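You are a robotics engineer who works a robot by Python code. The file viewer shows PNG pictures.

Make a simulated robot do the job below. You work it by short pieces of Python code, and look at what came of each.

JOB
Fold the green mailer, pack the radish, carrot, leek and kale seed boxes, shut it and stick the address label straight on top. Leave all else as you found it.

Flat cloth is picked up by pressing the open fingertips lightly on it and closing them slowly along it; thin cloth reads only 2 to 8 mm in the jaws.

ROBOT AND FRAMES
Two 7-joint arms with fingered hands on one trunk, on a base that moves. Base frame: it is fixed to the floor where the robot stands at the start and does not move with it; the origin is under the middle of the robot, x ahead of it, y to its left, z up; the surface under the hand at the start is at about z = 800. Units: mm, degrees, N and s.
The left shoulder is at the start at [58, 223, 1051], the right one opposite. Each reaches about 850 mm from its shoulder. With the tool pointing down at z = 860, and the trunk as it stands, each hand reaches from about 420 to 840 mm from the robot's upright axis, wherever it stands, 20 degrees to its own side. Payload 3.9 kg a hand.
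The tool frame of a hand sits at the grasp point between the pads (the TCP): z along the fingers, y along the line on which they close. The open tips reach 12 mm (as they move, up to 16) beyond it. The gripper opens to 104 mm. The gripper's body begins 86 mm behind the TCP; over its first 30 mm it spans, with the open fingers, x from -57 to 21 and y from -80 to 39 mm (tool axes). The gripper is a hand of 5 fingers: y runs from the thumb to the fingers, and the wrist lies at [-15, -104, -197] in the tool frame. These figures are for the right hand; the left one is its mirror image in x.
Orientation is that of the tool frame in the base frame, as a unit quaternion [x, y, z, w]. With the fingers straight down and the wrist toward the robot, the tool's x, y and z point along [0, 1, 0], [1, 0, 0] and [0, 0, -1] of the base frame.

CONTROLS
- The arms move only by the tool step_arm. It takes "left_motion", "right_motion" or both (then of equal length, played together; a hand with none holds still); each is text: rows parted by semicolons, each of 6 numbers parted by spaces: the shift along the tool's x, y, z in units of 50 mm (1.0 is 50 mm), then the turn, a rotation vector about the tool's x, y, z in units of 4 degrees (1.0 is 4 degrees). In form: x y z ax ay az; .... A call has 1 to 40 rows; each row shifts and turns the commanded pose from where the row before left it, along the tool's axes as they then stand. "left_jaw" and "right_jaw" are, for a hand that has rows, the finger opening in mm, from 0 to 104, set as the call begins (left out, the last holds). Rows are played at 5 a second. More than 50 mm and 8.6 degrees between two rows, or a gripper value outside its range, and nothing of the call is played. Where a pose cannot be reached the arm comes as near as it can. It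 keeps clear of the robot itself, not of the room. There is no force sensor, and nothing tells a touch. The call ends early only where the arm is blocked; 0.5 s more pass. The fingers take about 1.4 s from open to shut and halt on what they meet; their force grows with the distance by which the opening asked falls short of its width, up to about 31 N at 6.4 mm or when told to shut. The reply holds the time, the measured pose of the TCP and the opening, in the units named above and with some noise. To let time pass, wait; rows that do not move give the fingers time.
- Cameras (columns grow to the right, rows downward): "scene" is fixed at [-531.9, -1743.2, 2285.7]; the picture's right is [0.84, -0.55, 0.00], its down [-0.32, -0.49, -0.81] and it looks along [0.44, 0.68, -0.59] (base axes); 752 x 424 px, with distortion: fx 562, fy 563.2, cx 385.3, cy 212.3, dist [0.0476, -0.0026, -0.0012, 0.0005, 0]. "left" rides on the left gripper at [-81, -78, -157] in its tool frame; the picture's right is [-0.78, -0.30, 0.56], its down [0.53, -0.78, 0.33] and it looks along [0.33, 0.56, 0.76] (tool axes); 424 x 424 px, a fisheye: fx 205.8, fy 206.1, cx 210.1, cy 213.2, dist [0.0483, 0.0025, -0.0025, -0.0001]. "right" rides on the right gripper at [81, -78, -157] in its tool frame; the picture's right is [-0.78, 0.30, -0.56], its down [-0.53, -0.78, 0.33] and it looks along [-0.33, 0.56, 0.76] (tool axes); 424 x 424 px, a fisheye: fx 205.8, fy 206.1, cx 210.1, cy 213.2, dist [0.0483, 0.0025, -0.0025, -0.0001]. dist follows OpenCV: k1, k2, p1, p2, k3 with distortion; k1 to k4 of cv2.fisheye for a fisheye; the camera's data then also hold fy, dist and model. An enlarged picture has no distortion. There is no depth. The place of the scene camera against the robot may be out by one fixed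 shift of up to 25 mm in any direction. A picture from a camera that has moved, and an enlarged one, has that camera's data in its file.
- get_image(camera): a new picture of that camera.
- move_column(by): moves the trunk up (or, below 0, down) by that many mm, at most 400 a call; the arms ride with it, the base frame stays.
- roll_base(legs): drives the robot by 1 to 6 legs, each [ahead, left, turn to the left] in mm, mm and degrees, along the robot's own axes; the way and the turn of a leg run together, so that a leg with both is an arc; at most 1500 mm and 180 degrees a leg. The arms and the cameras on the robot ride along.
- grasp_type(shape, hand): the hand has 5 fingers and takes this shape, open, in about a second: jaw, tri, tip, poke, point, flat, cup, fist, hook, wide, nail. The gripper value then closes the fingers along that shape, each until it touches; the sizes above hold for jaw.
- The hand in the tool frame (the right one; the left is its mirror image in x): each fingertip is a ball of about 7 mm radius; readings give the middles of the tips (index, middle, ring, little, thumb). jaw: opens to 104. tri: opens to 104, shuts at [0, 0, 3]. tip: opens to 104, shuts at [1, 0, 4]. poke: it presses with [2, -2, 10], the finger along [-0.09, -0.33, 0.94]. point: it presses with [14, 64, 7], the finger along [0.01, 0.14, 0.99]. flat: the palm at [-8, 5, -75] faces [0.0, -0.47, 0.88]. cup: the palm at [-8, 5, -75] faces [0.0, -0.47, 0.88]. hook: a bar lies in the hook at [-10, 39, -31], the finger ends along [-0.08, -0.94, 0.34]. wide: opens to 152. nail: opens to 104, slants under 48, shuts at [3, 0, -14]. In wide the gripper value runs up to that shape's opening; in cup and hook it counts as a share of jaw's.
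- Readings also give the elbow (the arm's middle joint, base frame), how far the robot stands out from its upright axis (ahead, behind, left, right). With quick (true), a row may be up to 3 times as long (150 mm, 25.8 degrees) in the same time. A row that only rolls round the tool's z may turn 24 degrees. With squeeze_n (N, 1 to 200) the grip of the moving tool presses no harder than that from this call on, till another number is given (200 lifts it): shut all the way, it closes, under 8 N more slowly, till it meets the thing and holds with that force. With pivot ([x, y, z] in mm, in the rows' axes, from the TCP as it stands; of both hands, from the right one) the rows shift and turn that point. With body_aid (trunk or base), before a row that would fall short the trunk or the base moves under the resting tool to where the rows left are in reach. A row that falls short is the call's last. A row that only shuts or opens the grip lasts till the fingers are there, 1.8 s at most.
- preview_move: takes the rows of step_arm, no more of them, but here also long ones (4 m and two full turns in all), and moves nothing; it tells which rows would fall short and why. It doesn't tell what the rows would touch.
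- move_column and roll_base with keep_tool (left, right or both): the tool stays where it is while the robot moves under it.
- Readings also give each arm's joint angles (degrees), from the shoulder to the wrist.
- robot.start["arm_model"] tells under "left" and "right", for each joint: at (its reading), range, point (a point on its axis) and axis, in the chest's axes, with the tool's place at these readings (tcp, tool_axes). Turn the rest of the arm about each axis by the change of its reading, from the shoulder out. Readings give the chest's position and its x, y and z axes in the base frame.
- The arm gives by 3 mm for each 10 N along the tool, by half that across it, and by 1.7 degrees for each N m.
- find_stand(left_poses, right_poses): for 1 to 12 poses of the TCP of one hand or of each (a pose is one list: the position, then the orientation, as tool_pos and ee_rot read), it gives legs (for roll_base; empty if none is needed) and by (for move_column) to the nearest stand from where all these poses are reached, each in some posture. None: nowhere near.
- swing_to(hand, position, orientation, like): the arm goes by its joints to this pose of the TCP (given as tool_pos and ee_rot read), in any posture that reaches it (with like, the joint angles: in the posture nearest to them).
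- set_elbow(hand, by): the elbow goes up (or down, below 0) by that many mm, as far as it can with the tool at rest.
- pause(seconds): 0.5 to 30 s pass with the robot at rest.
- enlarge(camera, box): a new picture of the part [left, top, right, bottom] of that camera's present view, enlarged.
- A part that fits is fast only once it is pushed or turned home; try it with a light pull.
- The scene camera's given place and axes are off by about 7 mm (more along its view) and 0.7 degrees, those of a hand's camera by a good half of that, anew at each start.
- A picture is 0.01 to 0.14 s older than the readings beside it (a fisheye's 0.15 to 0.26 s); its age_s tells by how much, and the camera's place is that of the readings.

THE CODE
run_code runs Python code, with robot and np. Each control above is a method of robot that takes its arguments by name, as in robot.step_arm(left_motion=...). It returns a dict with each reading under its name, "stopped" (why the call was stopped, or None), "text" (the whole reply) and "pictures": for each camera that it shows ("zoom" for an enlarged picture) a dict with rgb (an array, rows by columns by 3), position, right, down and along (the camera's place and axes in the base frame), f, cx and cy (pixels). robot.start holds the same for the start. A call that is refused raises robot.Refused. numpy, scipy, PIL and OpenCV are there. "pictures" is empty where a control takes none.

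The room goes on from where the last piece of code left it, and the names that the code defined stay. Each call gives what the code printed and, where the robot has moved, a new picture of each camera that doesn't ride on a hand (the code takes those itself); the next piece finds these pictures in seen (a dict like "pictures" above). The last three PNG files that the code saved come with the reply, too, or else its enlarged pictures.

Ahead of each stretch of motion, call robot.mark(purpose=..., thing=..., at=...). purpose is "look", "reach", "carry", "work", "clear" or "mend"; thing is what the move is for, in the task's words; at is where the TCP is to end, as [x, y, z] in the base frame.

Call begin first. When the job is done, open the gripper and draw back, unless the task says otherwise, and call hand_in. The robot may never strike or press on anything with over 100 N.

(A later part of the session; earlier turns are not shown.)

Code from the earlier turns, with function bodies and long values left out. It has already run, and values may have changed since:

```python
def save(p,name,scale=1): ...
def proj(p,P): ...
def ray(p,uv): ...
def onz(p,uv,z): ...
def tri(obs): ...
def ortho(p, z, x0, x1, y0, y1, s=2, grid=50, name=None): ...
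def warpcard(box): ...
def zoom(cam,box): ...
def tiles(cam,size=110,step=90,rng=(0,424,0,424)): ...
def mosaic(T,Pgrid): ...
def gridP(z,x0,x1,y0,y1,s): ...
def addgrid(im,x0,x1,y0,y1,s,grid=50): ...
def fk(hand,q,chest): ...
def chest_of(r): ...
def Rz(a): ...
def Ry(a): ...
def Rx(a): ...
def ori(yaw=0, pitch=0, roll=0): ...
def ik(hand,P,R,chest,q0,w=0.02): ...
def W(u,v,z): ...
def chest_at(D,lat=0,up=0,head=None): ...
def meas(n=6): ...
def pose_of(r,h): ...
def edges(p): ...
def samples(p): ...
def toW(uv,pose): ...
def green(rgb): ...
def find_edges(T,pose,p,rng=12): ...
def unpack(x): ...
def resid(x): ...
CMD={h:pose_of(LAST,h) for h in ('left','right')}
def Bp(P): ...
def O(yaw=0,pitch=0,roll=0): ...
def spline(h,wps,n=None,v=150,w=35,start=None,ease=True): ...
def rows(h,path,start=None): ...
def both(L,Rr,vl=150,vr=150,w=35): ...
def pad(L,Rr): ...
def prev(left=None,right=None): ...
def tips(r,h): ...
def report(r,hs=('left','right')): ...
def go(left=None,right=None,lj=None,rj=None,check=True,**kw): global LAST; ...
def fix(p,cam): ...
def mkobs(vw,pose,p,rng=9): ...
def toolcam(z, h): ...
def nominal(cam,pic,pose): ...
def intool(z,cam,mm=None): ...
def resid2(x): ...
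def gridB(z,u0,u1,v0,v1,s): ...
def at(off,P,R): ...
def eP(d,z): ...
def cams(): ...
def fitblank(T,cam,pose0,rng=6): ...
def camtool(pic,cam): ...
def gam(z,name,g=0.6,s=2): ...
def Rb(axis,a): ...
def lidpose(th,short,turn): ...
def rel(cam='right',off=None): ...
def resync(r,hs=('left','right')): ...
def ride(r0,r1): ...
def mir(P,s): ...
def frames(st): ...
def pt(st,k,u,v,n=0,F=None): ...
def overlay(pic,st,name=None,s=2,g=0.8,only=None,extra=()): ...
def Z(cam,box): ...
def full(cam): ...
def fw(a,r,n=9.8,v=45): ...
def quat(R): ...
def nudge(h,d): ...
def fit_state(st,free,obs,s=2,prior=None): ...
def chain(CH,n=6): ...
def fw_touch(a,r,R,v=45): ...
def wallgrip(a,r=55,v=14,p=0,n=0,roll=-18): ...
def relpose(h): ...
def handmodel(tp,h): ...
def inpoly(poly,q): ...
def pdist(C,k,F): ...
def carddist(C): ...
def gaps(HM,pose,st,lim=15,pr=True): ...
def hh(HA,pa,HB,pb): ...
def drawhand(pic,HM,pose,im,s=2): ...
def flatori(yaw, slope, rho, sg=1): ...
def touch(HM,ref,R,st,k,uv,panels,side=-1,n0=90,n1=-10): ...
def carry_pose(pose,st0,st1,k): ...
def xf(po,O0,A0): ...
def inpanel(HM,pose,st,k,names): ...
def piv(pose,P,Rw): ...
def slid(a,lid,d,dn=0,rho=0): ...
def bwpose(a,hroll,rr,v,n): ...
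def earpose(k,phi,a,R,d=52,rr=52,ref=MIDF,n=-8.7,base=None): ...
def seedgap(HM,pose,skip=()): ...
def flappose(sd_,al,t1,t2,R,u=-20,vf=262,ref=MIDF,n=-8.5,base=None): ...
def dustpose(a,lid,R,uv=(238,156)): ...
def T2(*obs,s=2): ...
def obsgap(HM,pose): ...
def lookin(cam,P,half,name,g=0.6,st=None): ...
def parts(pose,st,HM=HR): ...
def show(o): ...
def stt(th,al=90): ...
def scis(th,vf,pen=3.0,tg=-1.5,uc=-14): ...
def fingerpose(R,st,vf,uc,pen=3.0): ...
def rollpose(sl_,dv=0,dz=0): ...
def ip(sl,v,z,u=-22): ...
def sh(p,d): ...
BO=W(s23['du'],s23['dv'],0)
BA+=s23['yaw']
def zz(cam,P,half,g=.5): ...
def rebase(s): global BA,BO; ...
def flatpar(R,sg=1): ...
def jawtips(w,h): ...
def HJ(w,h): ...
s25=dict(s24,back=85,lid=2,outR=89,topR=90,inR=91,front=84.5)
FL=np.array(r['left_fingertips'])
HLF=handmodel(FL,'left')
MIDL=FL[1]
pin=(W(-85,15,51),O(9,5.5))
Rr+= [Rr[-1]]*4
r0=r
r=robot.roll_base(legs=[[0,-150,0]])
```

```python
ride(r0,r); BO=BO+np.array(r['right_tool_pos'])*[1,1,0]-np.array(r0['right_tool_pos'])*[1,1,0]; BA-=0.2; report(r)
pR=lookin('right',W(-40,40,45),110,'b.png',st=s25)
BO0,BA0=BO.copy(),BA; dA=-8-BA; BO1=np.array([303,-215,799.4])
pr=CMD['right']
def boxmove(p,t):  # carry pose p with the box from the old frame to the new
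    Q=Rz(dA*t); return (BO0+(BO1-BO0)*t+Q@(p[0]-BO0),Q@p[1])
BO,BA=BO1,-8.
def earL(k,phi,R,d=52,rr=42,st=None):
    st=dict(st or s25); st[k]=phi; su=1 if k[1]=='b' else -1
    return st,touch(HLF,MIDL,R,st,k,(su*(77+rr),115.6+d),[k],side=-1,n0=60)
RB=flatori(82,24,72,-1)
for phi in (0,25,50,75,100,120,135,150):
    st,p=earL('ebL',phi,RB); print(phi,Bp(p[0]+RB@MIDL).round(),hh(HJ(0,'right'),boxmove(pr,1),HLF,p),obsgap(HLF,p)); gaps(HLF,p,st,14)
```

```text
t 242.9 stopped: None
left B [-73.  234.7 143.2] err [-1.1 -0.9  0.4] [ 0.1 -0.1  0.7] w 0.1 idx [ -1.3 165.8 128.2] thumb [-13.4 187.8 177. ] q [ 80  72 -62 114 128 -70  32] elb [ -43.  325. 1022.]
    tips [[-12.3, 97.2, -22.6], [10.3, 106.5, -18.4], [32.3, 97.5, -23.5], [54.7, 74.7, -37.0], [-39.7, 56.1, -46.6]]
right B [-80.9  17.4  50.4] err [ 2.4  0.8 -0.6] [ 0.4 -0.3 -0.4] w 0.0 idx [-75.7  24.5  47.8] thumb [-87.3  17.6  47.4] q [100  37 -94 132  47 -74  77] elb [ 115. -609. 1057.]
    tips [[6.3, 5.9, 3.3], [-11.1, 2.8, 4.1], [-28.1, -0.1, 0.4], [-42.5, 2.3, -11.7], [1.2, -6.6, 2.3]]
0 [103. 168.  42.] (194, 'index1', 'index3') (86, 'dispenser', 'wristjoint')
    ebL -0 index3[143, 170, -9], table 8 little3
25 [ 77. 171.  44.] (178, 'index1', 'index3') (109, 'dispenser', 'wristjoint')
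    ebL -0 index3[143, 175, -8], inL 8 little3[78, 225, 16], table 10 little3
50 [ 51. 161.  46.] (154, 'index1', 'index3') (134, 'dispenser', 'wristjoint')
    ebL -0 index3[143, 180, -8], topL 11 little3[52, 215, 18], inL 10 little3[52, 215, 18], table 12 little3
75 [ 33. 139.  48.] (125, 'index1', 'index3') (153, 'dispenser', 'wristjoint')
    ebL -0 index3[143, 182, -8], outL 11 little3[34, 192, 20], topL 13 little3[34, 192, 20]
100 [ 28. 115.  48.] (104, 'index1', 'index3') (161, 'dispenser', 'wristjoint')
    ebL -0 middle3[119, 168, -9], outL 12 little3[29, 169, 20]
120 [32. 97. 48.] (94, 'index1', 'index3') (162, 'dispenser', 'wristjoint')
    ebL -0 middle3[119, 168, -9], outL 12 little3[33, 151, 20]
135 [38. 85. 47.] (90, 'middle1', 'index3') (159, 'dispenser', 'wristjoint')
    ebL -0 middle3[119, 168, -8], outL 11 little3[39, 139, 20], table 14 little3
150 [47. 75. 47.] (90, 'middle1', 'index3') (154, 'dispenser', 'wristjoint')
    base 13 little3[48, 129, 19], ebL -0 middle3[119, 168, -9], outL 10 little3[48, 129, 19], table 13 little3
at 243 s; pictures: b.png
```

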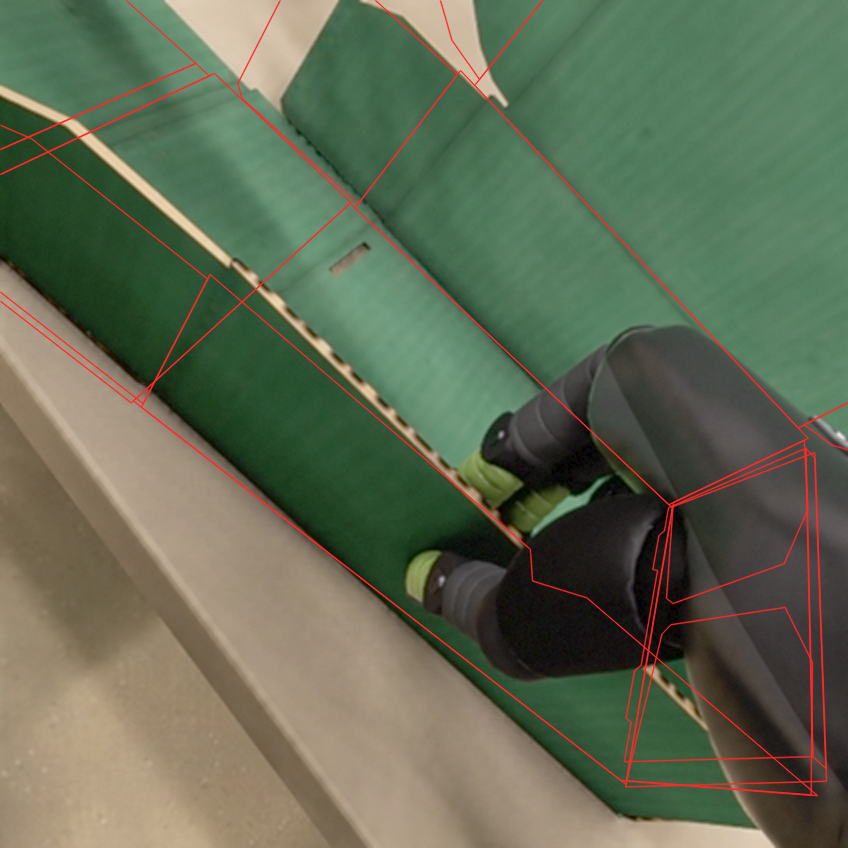

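```python
BO,BA=BO0.copy(),BA0
pS=Z('scene',[275,175,415,295])
obs=[(pR,'front',(-158,115.6),(232,262),0),(pR,'base',(-77,-118.7),(622,817),-1),(pR,'base',(40.7,111.6),(350,258),1.3),(pR,'lid',(158,107.7),(507,105),0),(pR,'ebL',(84,187.5),(281,106),0),(pR,'efL',(-153,162),(75,122),0)]
s26=fit_state(s25,['du','dv','yaw','front','back'],obs)
overlay(pR,s26,'b.png',g=.6); overlay(pS,s26,'c.png',g=.7); report(r)
```

```text
{'du': -2.9, 'dv': -8.0, 'yaw': -4.8, 'front': 84.8, 'back': 82.5} res [ 0.4  0.  -1.   0.5  1.4  0.2  0.4  1.3 -1.  -3.3  0.2  1.1]
t 242.9 stopped: None
left B [-73.  234.7 143.2] err [-1.1 -0.9  0.4] [ 0.1 -0.1  0.7] w 0.1 idx [ -1.3 165.8 128.2] thumb [-13.4 187.8 177. ] q [ 80  72 -62 114 128 -70  32] elb [ -43.  325. 1022.]
    tips [[-12.3, 97.2, -22.6], [10.3, 106.5, -18.4], [32.3, 97.5, -23.5], [54.7, 74.7, -37.0], [-39.7, 56.1, -46.6]]
right B [-80.9  17.4  50.4] err [ 2.4  0.8 -0.6] [ 0.4 -0.3 -0.4] w 0.0 idx [-75.7  24.5  47.8] thumb [-87.3  17.6  47.4] q [100  37 -94 132  47 -74  77] elb [ 115. -609. 1057.]
    tips [[6.3, 5.9, 3.3], [-11.1, 2.8, 4.1], [-28.1, -0.1, 0.4], [-42.5, 2.3, -11.7], [1.2, -6.6, 2.3]]
at 243 s; pictures: b.png, c.png
```

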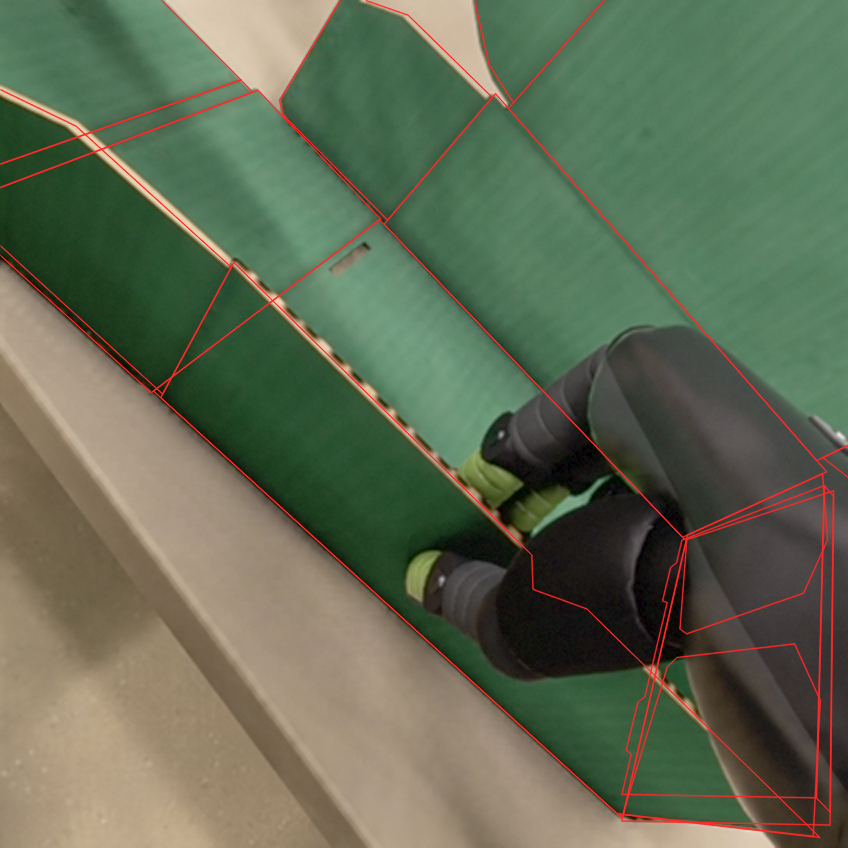

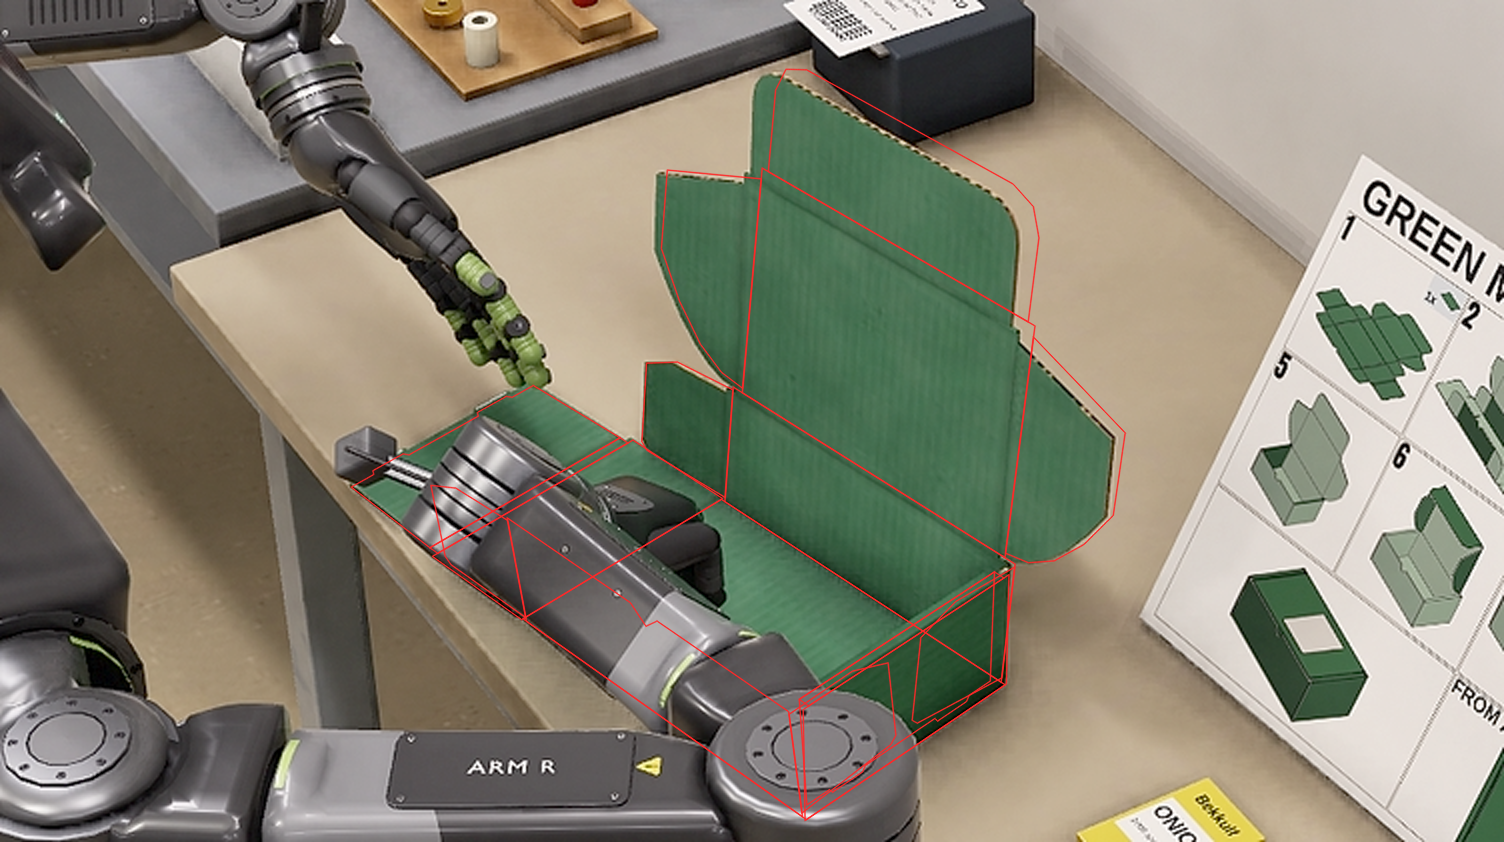

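```python
rebase(s26); s26['lid']=4.5; s25=dict(s26)
BO0,BA0=BO.copy(),BA; dA=-8-BA; pr=CMD['right']
BO,BA=BO1.copy(),-8.
RB=flatori(82,24,72,-1)
pre=at(MIDL,W(112,208,48),RB)
stb,pb0=earL('ebL',0,RB,rr=44); print(Bp(pb0[0]+RB@MIDL))
Lr=spline('left',[at(MIDL,W(20,235,85),flatori(80,28,72,-1)),pre,sh(pb0,[7,0,0])],v=[140,120,70],w=38)
n=len(Lr); m=n-5; ts=[(lambda s:s*s*(3-2*s))(min(1,(i+1)/m)) for i in range(n)]
Rr=[boxmove(pr,t) for t in ts]
for j,dz in enumerate((-2,-4,-6,-7)): Rr[n-4+j]=(Rr[n-4+j][0]+[0,0,dz],Rr[n-4+j][1])
for i in range(0,n,2):
    BO,BA=BO0+(BO1-BO0)*ts[i],BA0+dA*ts[i]
    print(i,hh(HJ(0,'right'),Rr[i],HLF,Lr[i]),obsgap(HLF,Lr[i])); gaps(HLF,Lr[i],s25,30)
BO,BA=BO1.copy(),-8.
prev(Lr,Rr)
```

```text
BO [ 294.6 -238.8  799.4] BA 12.55
[106.00810549 167.6         42.48053494]
0 (136, 'index1', 'index3') (203, 'block', 'wristjoint')
    
2 (167, 'index1', 'index3') (164, 'block', 'wristjoint')
    
4 (197, 'index1', 'index3') (129, 'block', 'wristjoint')
    
6 (210, 'index1', 'index3') (113, 'block', 'wristjoint')
    
8 (214, 'index1', 'index3') (121, 'board', 'wristjoint')
    
10 (225, 'index1', 'index3') (103, 'dispenser', 'wristjoint')
    ebL 29 middle3[135, 223, -14], table 25 little3
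12 (224, 'index1', 'index3') (77, 'dispenser', 'wristjoint')
    ebL 18 index3[149, 205, -18], table 13 little3
14 (206, 'middle1', 'index3') (76, 'dispenser', 'wristjoint')
    ebL 11 index3[146, 180, -19], table 9 little3
16 (197, 'middle1', 'index3') (78, 'dispenser', 'wristjoint')
    ebL 9 index3[145, 169, -18], dustL 26 thumb3[188, 197, -13], table 9 little3
17 rows: left hand would fall short: row 9, 10, 11, 12 (row 9: joint 6 at its end (1 is at the shoulder); short by 6.0 mm and 0.0 degrees; the last pose is in reach with the trunk moved by -100.0 mm; with body_aid the robot looks for a place from which the rows are in reach)
at 243 s; pictures: scene
```

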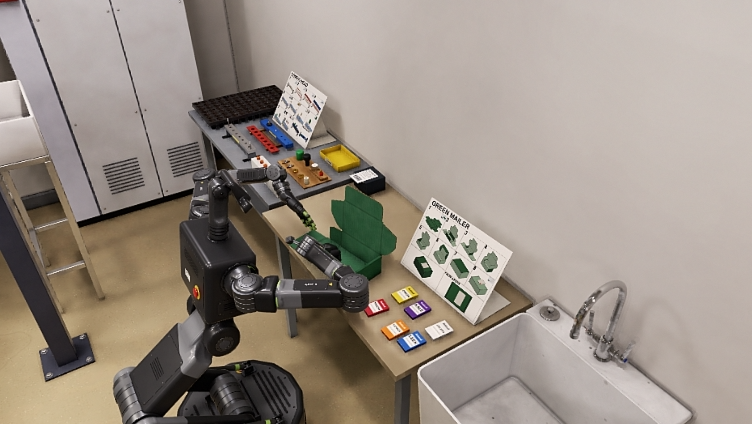

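```python
def plan_turn(A1,yw,sl,rho):
    global BO,BA,dA
    dA=A1-BA0; BO,BA=BO1.copy(),A1
    RB=flatori(yw,sl,rho,-1); stb,pb0=earL('ebL',0,RB,rr=44); t0=Bp(pb0[0]+RB@MIDL)
    Lr=spline('left',[at(MIDL,W(25,225,85),RB),at(MIDL,W(t0[0]+6,205,48),RB),sh(pb0,[7,0,0])],v=[140,120,70],w=38)
    n=len(Lr); m=n-5; ts=[(lambda s:s*s*(3-2*s))(min(1,(i+1)/m)) for i in range(n)]
    Rr=[boxmove(pr,t) for t in ts]
    for j,dz in enumerate((-2,-4,-6,-7)): Rr[n-4+j]=(Rr[n-4+j][0]+[0,0,dz],Rr[n-4+j][1])
    return RB,Lr,Rr,ts
BO1=np.array([298,-222,799.4])
for a in ((0,78,24,72),(0,72,24,72),(2,80,20,65)):
    RB,Lr,Rr,ts=plan_turn(*a); print(a)
    sw=[earL('ebL',ph,RB,rr=44)[1] for ph in (10,30,50,70,90,110,133)]
    prev(Lr+sw,Rr)
```

```text
(0, 78, 24, 72)
21 rows: every row is in reach
(0, 72, 24, 72)
21 rows: every row is in reach
(2, 80, 20, 65)
22 rows: every row is in reach
at 243 s; pictures: scene
```

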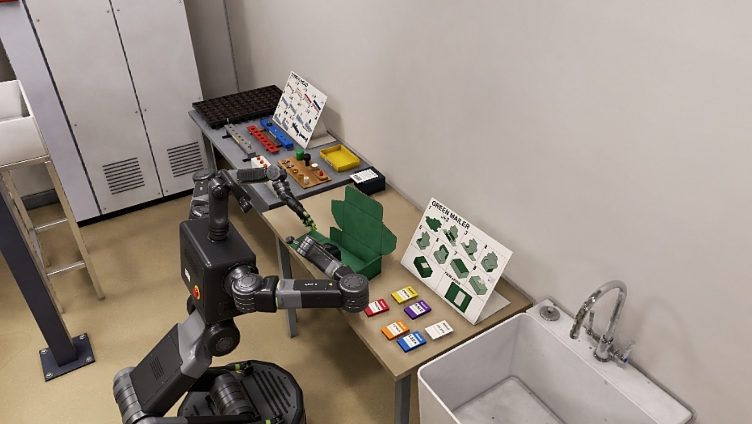

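```python
RB,Lr,Rr,ts=plan_turn(0,78,24,72)
stb,pb0=earL('ebL',0,RB,rr=44); t0=Bp(pb0[0]+RB@MIDL)
Lr=spline('left',[at(MIDL,W(25,228,85),RB),at(MIDL,W(t0[0]+8,208,48),RB)],n=len(Rr))
for i in range(0,len(Lr),3):
    BO,BA=BO0+(BO1-BO0)*ts[i],BA0+dA*ts[i]; print(i,obsgap(HLF,Lr[i])); gaps(HLF,Lr[i],s25,30)
BO,BA=BO1.copy(),0.
robot.mark(purpose="reach",thing="green mailer left back ear",at=list(Lr[-1][0]))
r=go(Lr,Rr)
pR=lookin('right',W(-20,90,45),110,'b.png',st=s25)
pL=lookin('left',W(20,100,45),100,'a.png',st=s25)
```

```text
0 (203, 'block', 'wristjoint')
    
3 (139, 'block', 'wristjoint')
    
6 (93, 'block', 'wristjoint')
    
9 (80, 'block', 'wristjoint')
    
12 (94, 'board', 'wristjoint')
    ebL 22 index3[152, 211, -15], table 16 little3
14 rows: every row is in reach
t 246.2 stopped: None
left B [ 34.2 275.6  75.2] err [-0.4  1.7  1.1] [ 0.1 -0.5  0.7] w 0.1 idx [109.4 208.9  74.4] thumb [ 95.3 239.2 118. ] q [  85   34  -65   32  128 -106  -17] elb [117. 187. 989.]
    tips [[-12.3, 97.2, -22.6], [10.3, 106.5, -18.4], [31.4, 97.0, -24.2], [54.7, 74.7, -37.0], [-39.7, 56.1, -46.6]]
right B [-79.1  19.3  50.1] err [3.1 1.6 6.1] [ 0.8 -0.7 -0.1] w 0.0 idx [-74.5  27.4  47. ] thumb [-85.5  19.   47.1] q [ 99  25 -93 128  44 -87  92] elb [ 148. -548. 1048.]
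    tips [[6.7, 6.0, 3.9], [-11.1, 2.8, 4.1], [-27.9, 0.0, -1.1], [-42.5, 2.3, -11.7], [1.2, -6.6, 2.3]]
at 246 s; pictures: scene, b.png, a.png
```

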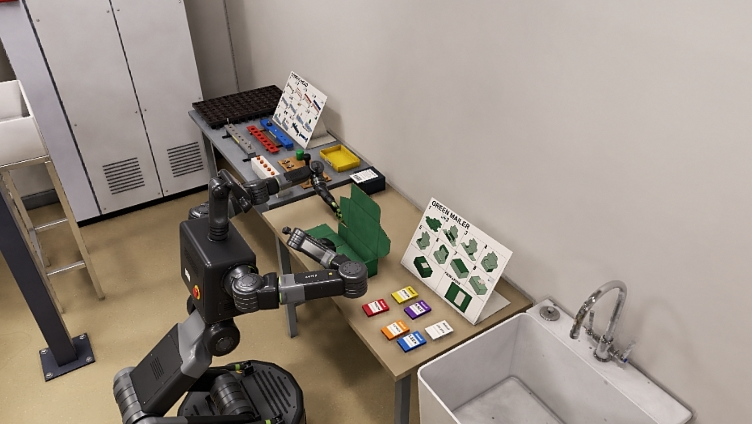

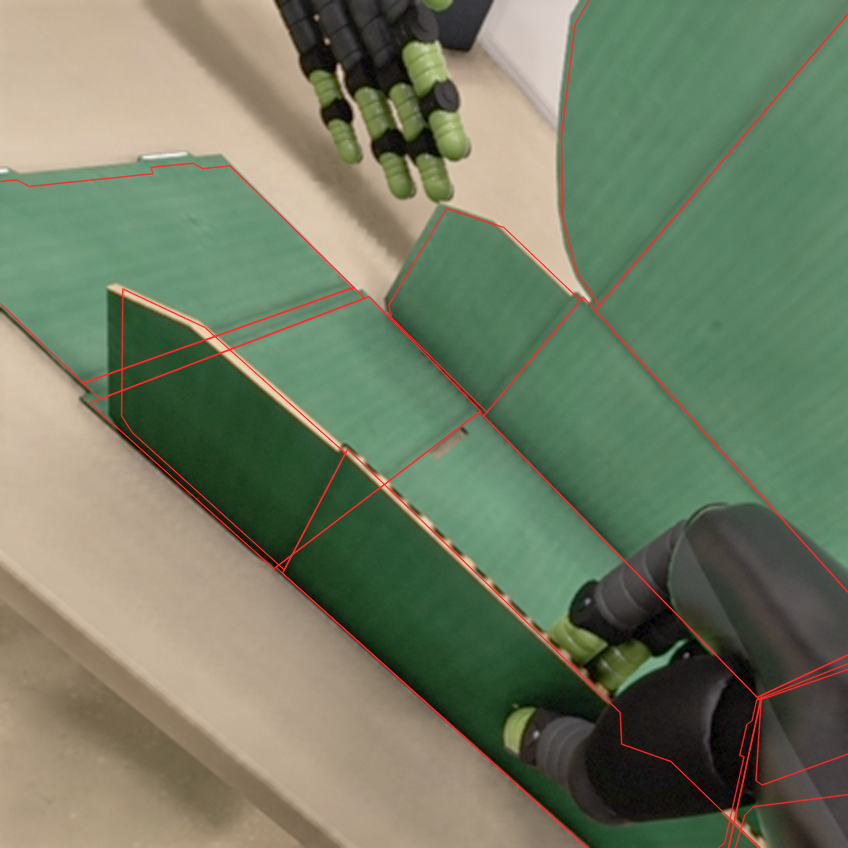

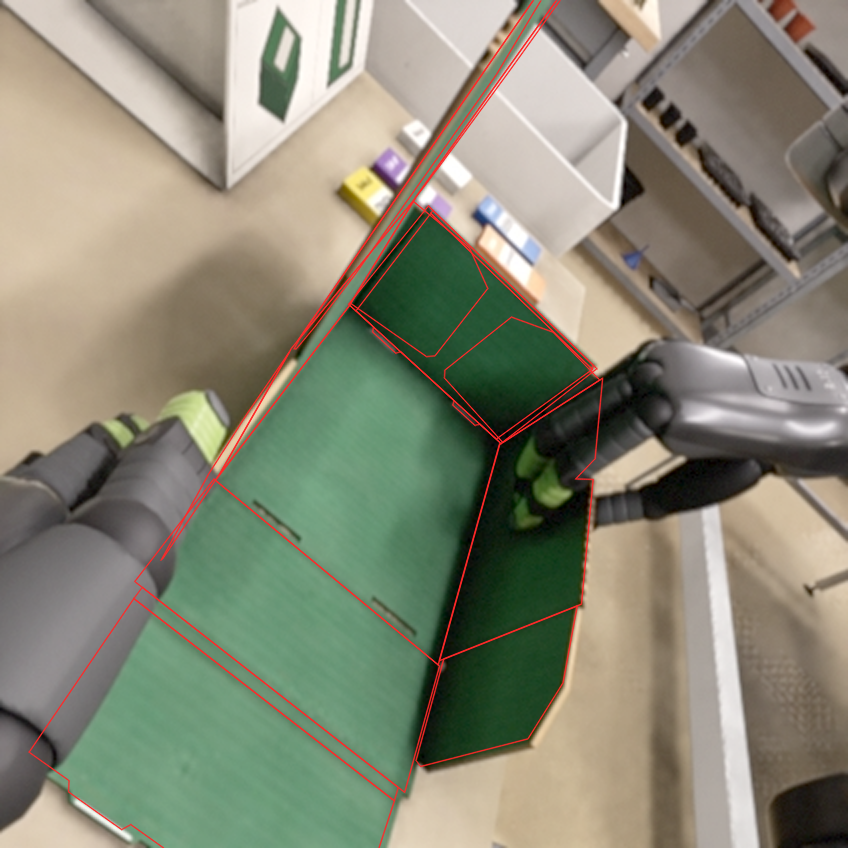

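```python
sw=[sh(pb0,[5,0,0])]+[earL('ebL',ph,RB,rr=44)[1] for ph in (12,30,50,70,90,110,125,136)]
Lr=spline('left',sw,v=75)
robot.mark(purpose="work",thing="green mailer left back ear",at=list(Lr[-1][0]))
r=go(Lr,None)
st=dict(s25,ebL=134)
pR=lookin('right',W(20,90,45),70,'b.png',st=st)
pL=lookin('left',W(40,90,45),70,'a.png',st=st)
```

```text
16 rows: every row is in reach
t 249.9 stopped: None
left B [-39.7 151.2  78.7] err [-1.1  1.2  1.6] [ 0.2 -0.3  0.7] w 95.9 idx [36.4 86.6 78.9] thumb [ 21.5 114.7 121.3] q [ 75  45 -64  78 131 -80   5] elb [ 69. 240. 960.]
    tips [[-12.3, 95.9, -24.9], [10.3, 106.5, -18.4], [31.4, 97.0, -24.2], [54.7, 74.7, -37.0], [-39.7, 56.1, -46.6]]
right B [-79.   19.5  50.1] err [3.2 1.8 6.1] [ 0.6 -0.8 -0.3] w 0.0 idx [-73.7  26.4  46.6] thumb [-85.4  19.2  47.1] q [ 99  25 -93 128  44 -87  92] elb [ 150. -547. 1049.]
    tips [[5.5, 6.3, 4.3], [-11.3, 2.5, 2.8], [-26.2, -0.3, -1.1], [-42.5, 2.3, -11.7], [1.2, -6.6, 2.3]]
at 250 s; pictures: scene, b.png, a.png
```

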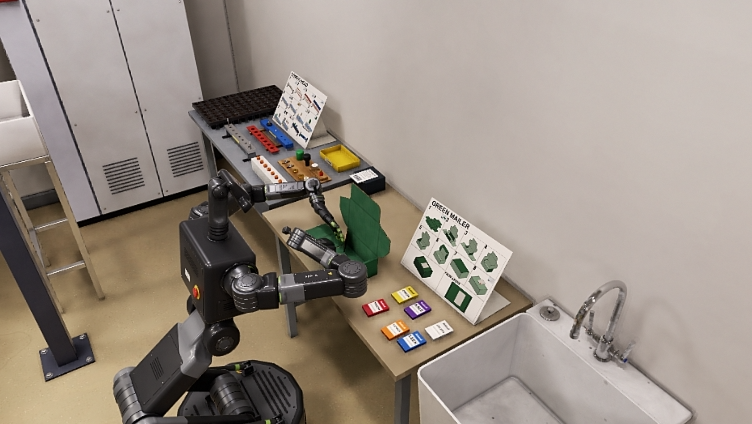

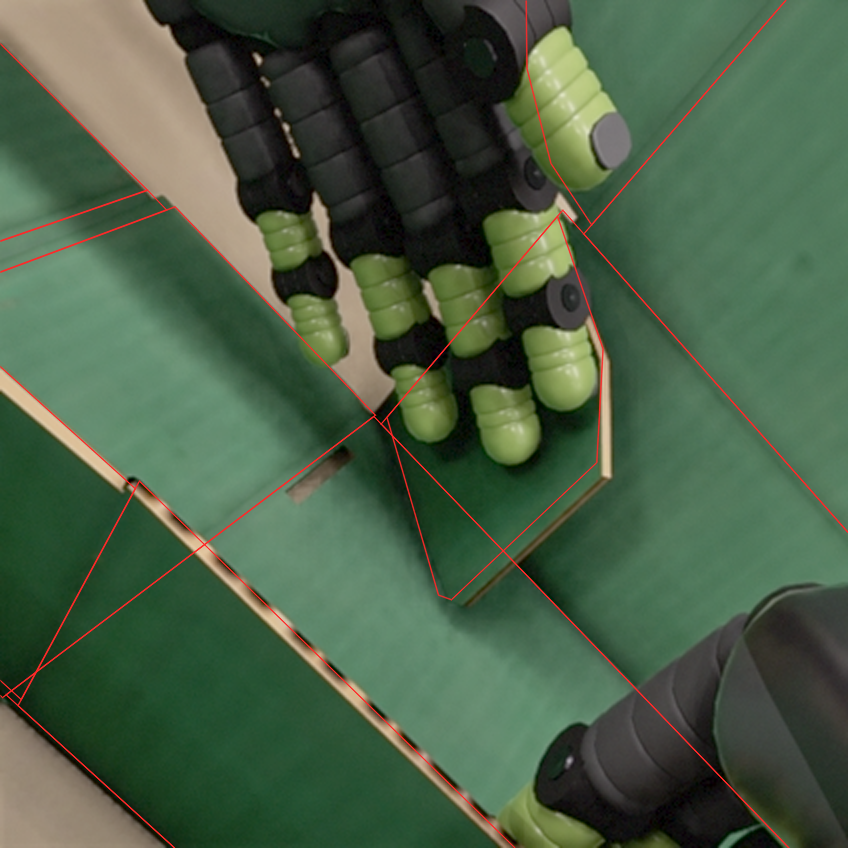

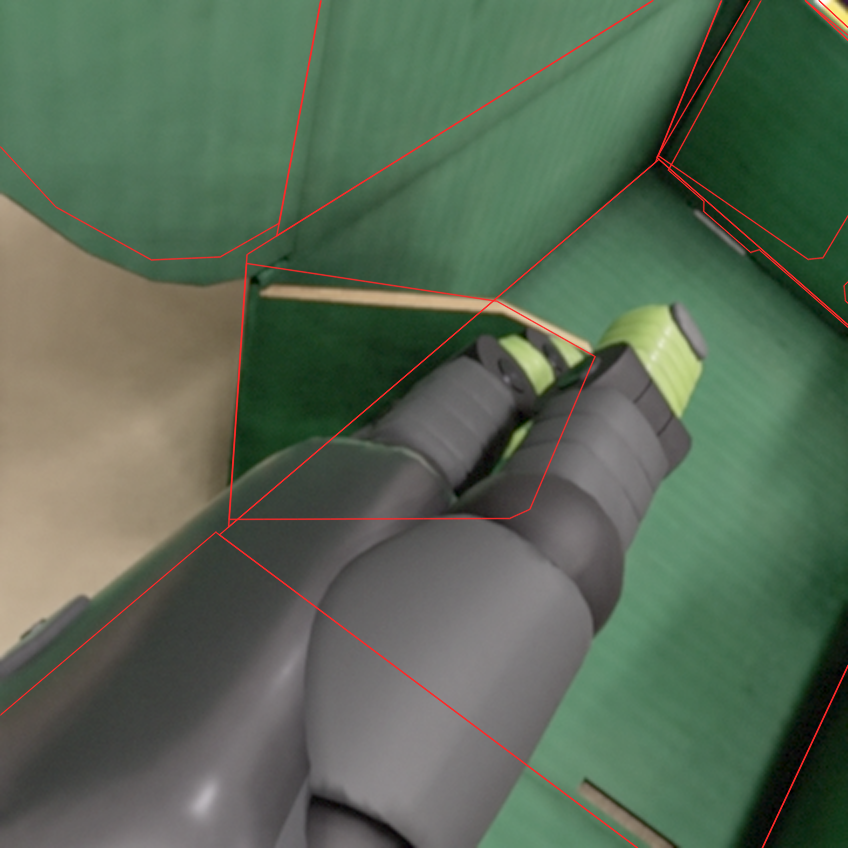

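```python
st=fit_state(dict(s25,ebL=136),['back','ebL','du','dv','yaw'],[(pR,'ebL',(140,187.5),(607,477),0),(pR,'ebL',(84,187.5),(467,604),0),(pR,'ebL',(153,162),(606,355),0),(pL,'ebL',(140,187.5),(592,352),0),(pL,'ebL',(153,162),(498,306),0),(pL,'ebL',(156,117),(258,290),0),(pR,'front',(-158,115.6),(130,484),0),(pR,'base',(40.7,111.6),(320,476),1.3),(pL,'base',(52,-111),(697,212),1.3)])
s27=dict(s25,back=85)
sw=[earL('ebL',ph,RB,rr=44,st=s27)[1] for ph in (146,156)]
for p in sw: print(Bp(p[0]+RB@MIDL).round()); gaps(HLF,p,dict(s27,ebL=156),14)
r=go(spline('left',sw,v=30),None)
pR=lookin('right',W(20,90,45),70,'b.png',st=dict(s27,ebL=156))
```

```text
{'back': 84.5, 'ebL': 141.0, 'du': -0.4, 'dv': 1.8, 'yaw': 0.9} res [-0.6 -0.8 -1.1  0.3 -1.   0.2 -0.9 -1.4  0.  -0.7  1.6 -0.4 -0.6  0.
  0.3  0.   0.4 -0.8]
[45. 77. 49.]
    ebL 9 middle3[121, 165, -17], outL 12 little3[42, 131, 21]
[52. 72. 48.]
    base 13 little3[49, 125, 20], ebL -0 middle3[121, 168, -8], outL 12 little3[49, 125, 20]
4 rows: every row is in reach
t 251.2 stopped: None
left B [-28.  137.5  75.8] err [-0.6  0.   1.5] [ 0.2 -0.3  0.7] w 95.9 idx [48.1 72.9 76. ] thumb [ 33.2 101.  118.4] q [ 76  42 -64  75 130 -80   5] elb [ 77. 223. 955.]
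    tips [[-12.3, 95.9, -24.9], [11.7, 107.8, -19.8], [31.4, 97.0, -24.2], [54.7, 74.7, -37.0], [-39.7, 56.1, -46.6]]
right B [-79.   19.4  50. ] err [3.2 1.7 6. ] [ 0.6 -0.8 -0.3] w 0.0 idx [-73.7  26.3  46.5] thumb [-85.4  19.1  47. ] q [ 99  25 -93 128  44 -87  92] elb [ 150. -547. 1049.]
    tips [[5.5, 6.3, 4.3], [-11.3, 2.5, 2.8], [-26.2, -0.3, -1.1], [-42.5, 2.3, -11.7], [1.2, -6.6, 2.3]]
at 251 s; pictures: scene, b.png
```

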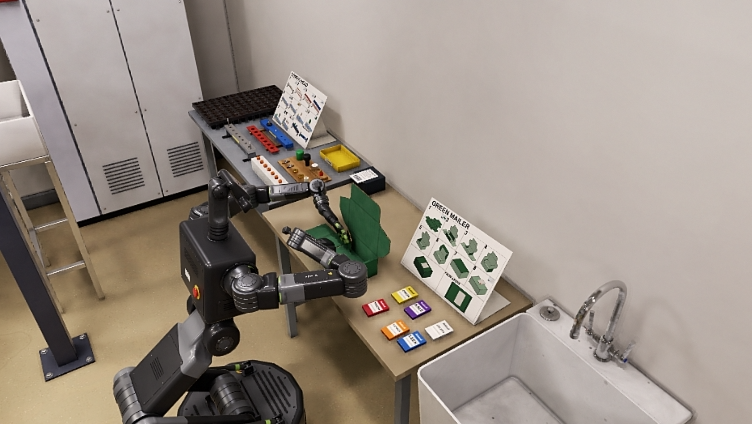

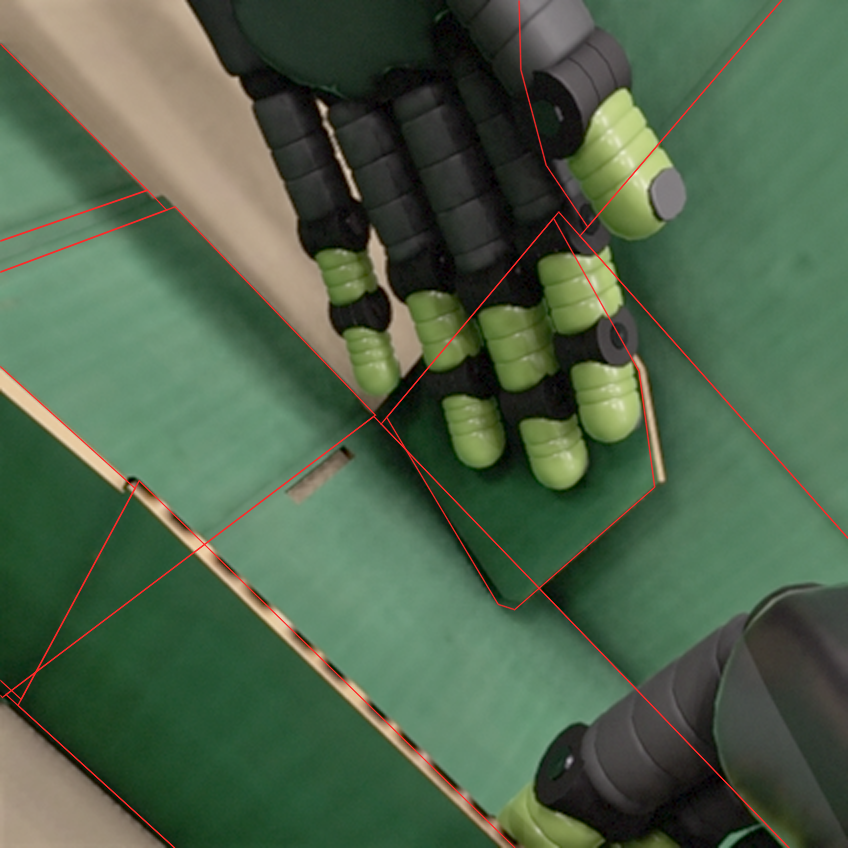

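```python
rebase(st); s27=dict(s25,back=84,ebL=85,lid=3)
def RF(ph): return flatori(np.interp(ph,[0,90,160],[74,86,100]),24,np.interp(ph,[0,160],[72,84]),-1)
fs=[]
for ph in (0,12,30,50,70,90,110,128,143,156):
    s_,p=earL('efL',ph,RF(ph),rr=44,st=s27); fs.append(p); print(ph,Bp(p[0]+p[1]@MIDL).round(),hh(HJ(0,'right'),CMD['right'],HLF,p)); gaps(HLF,p,s_,10)
back=[earL('ebL',ph,RB,rr=44,st=s27)[1] for ph in (135,110,88)]
t0=Bp(fs[0][0]+fs[0][1]@MIDL)
way=back+[at(MIDL,W(-15,180,52),RB),at(MIDL,W(-75,212,52),RF(0)),at(MIDL,W(t0[0]-10,203,50),RF(0))]
Lr=spline('left',way,v=130)
for p in Lr[2:]: gaps(HLF,p,s27,14)
prev(Lr+spline('left',[sh(fs[0],[-5,0,0])]+fs[1:],v=75,start=Lr[-1]),None)
```

```text
BO [ 297.6 -220.2  799.4] BA 0.89
0 [-89. 168.  45.] (127, 'index2', 'middle3')
    efL -0 middle3[-121, 168, -8]
12 [-78. 168.  46.] (127, 'index2', 'middle3')
    efL -0 middle3[-121, 168, -8]
30 [-62. 165.  47.] (121, 'index1', 'index3')
    efL -0 middle3[-121, 168, -9]
50 [-47. 156.  49.] (112, 'index1', 'index3')
    efL -0 middle3[-121, 168, -8]
70 [-35. 141.  50.] (99, 'index1', 'index3')
    efL -0 middle3[-121, 168, -9]
90 [-29. 124.  50.] (84, 'index1', 'index3')
    efL -0 middle3[-121, 168, -9]
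110 [-29. 106.  50.] (67, 'index1', 'index3')
    efL -0 middle3[-121, 168, -9]
128 [-35.  90.  50.] (51, 'index1', 'index3')
    efL -0 index3[-148, 161, -8]
143 [-42.  80.  49.] (40, 'index1', 'index3')
    efL -0 index3[-148, 162, -8]
156 [-50.  72.  48.] (31, 'index1', 'index3')
    efL -0 index3[-148, 162, -9]
    ebL -8 middle3[125, 168, -1]
    ebL 9 middle3[121, 172, -17]
    
    
    
    
    
    efL 14 middle3[-127, 207, -12]
    
25 rows: every row is in reach
at 251 s; pictures: scene
```

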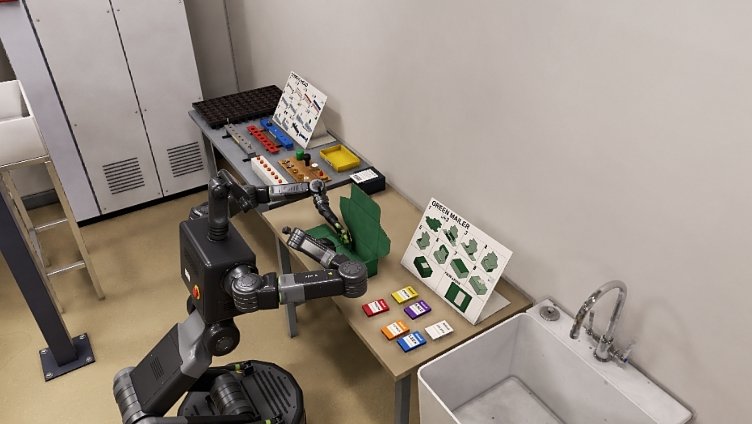

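```python
way[-2]=at(MIDL,W(-75,215,52),RF(0))
Lr=spline('left',way,v=[90,90,110,140,140,100])
robot.mark(purpose="reach",thing="green mailer left front ear",at=list(Lr[-1][0]))
r=go(Lr,None)
pR=lookin('right',W(-20,110,45),90,'b.png',st=s27)
pL=lookin('left',W(0,110,45),80,'a.png',st=s27)
```

```text
12 rows: every row is in reach
t 254.0 stopped: None
left B [-184.9  262.1   76.6] err [-1.7 -1.1  0.5] [ 0.2 -0.2  0.5] w 95.9 idx [-104.7  202.7   76.7] thumb [-121.3  229.8  119.1] q [ 58  81 -58 108 143 -73  -4] elb [-104.  338. 1015.]
    tips [[-12.3, 95.9, -24.9], [11.1, 103.6, -16.7], [31.4, 97.0, -24.2], [54.7, 74.7, -37.0], [-39.7, 56.1, -46.6]]
right B [-76.9  20.   50.4] err [4.7 2.9 6.4] [ 0.6 -0.8 -0.4] w 0.0 idx [-72.7  28.5  47.1] thumb [-83.7  18.6  47.2] q [ 99  25 -93 128  44 -87  92] elb [ 148. -547. 1053.]
    tips [[7.3, 5.5, 4.0], [-12.7, 0.9, 2.7], [-27.1, -1.0, -0.8], [-42.5, 2.3, -11.7], [0.1, -7.3, 2.4]]
at 254 s; pictures: scene, b.png, a.png
```

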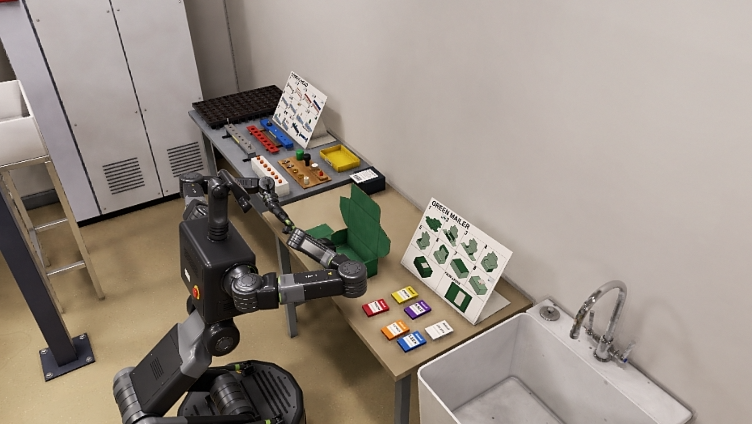

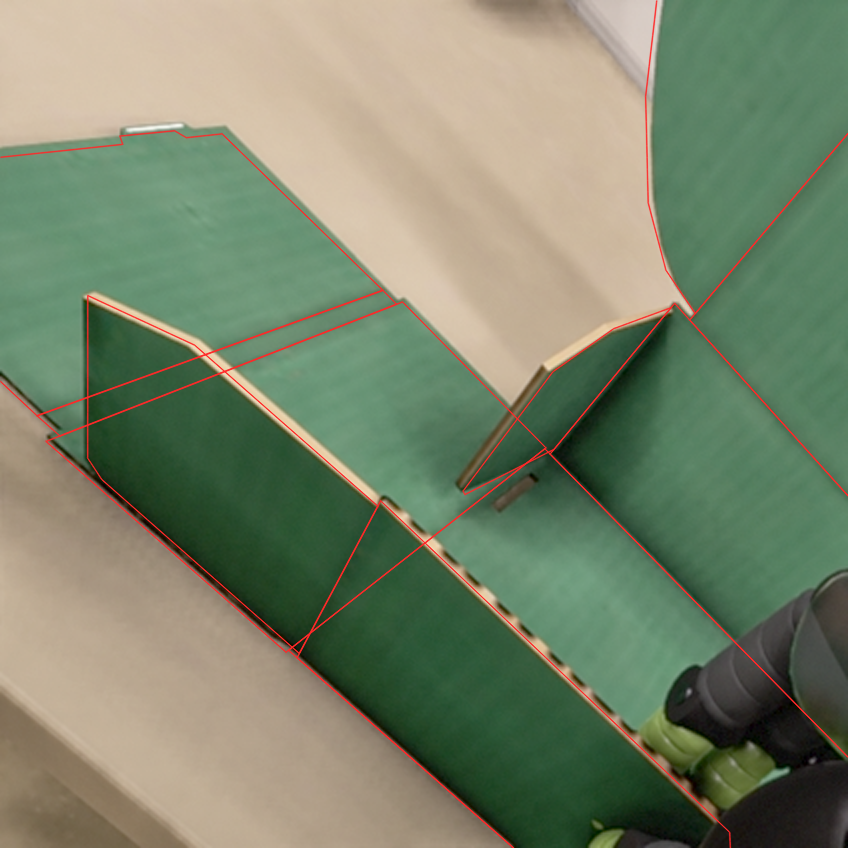

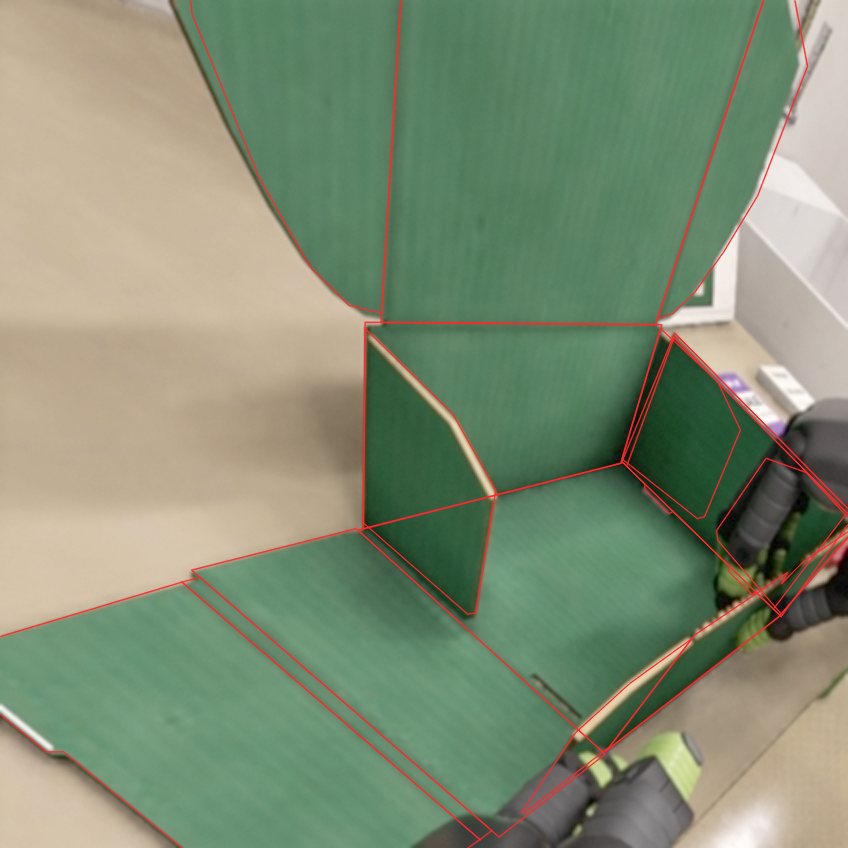

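```python
Lr=spline('left',[sh(fs[0],[-5,0,0])]+fs[1:],v=75)
robot.mark(purpose="work",thing="green mailer left front ear",at=list(Lr[-1][0]))
r=go(Lr,None)
pR=lookin('right',W(-30,90,45),80,'b.png',st=dict(s27,efL=156))
```

```text
14 rows: every row is in reach
t 257.3 stopped: None
left B [-100.3  156.6   86.5] err [ 1.6 -0.7 -0.1] [ 0.  -0.1  0.5] w 0.3 idx [-48.1  74.2  73.3] thumb [-45.  103.4 118.2] q [ 75  43 -66  79 137 -94   6] elb [ 72. 232. 954.]
    tips [[-10.7, 95.0, -23.6], [10.4, 105.0, -20.4], [31.4, 97.0, -24.2], [54.7, 74.7, -37.0], [-39.7, 56.1, -46.6]]
right B [-77.   19.5  50.3] err [4.6 2.4 6.3] [ 0.5 -0.7 -0.3] w 0.0 idx [-72.1  26.   47.3] thumb [-83.8  18.1  47.1] q [ 99  25 -93 128  44 -88  92] elb [ 150. -547. 1046.]
    tips [[5.2, 5.8, 3.7], [-10.1, 2.6, 2.9], [-26.6, -1.2, -0.9], [-42.5, 2.3, -11.7], [0.1, -7.3, 2.4]]
at 257 s; pictures: scene, b.png
```

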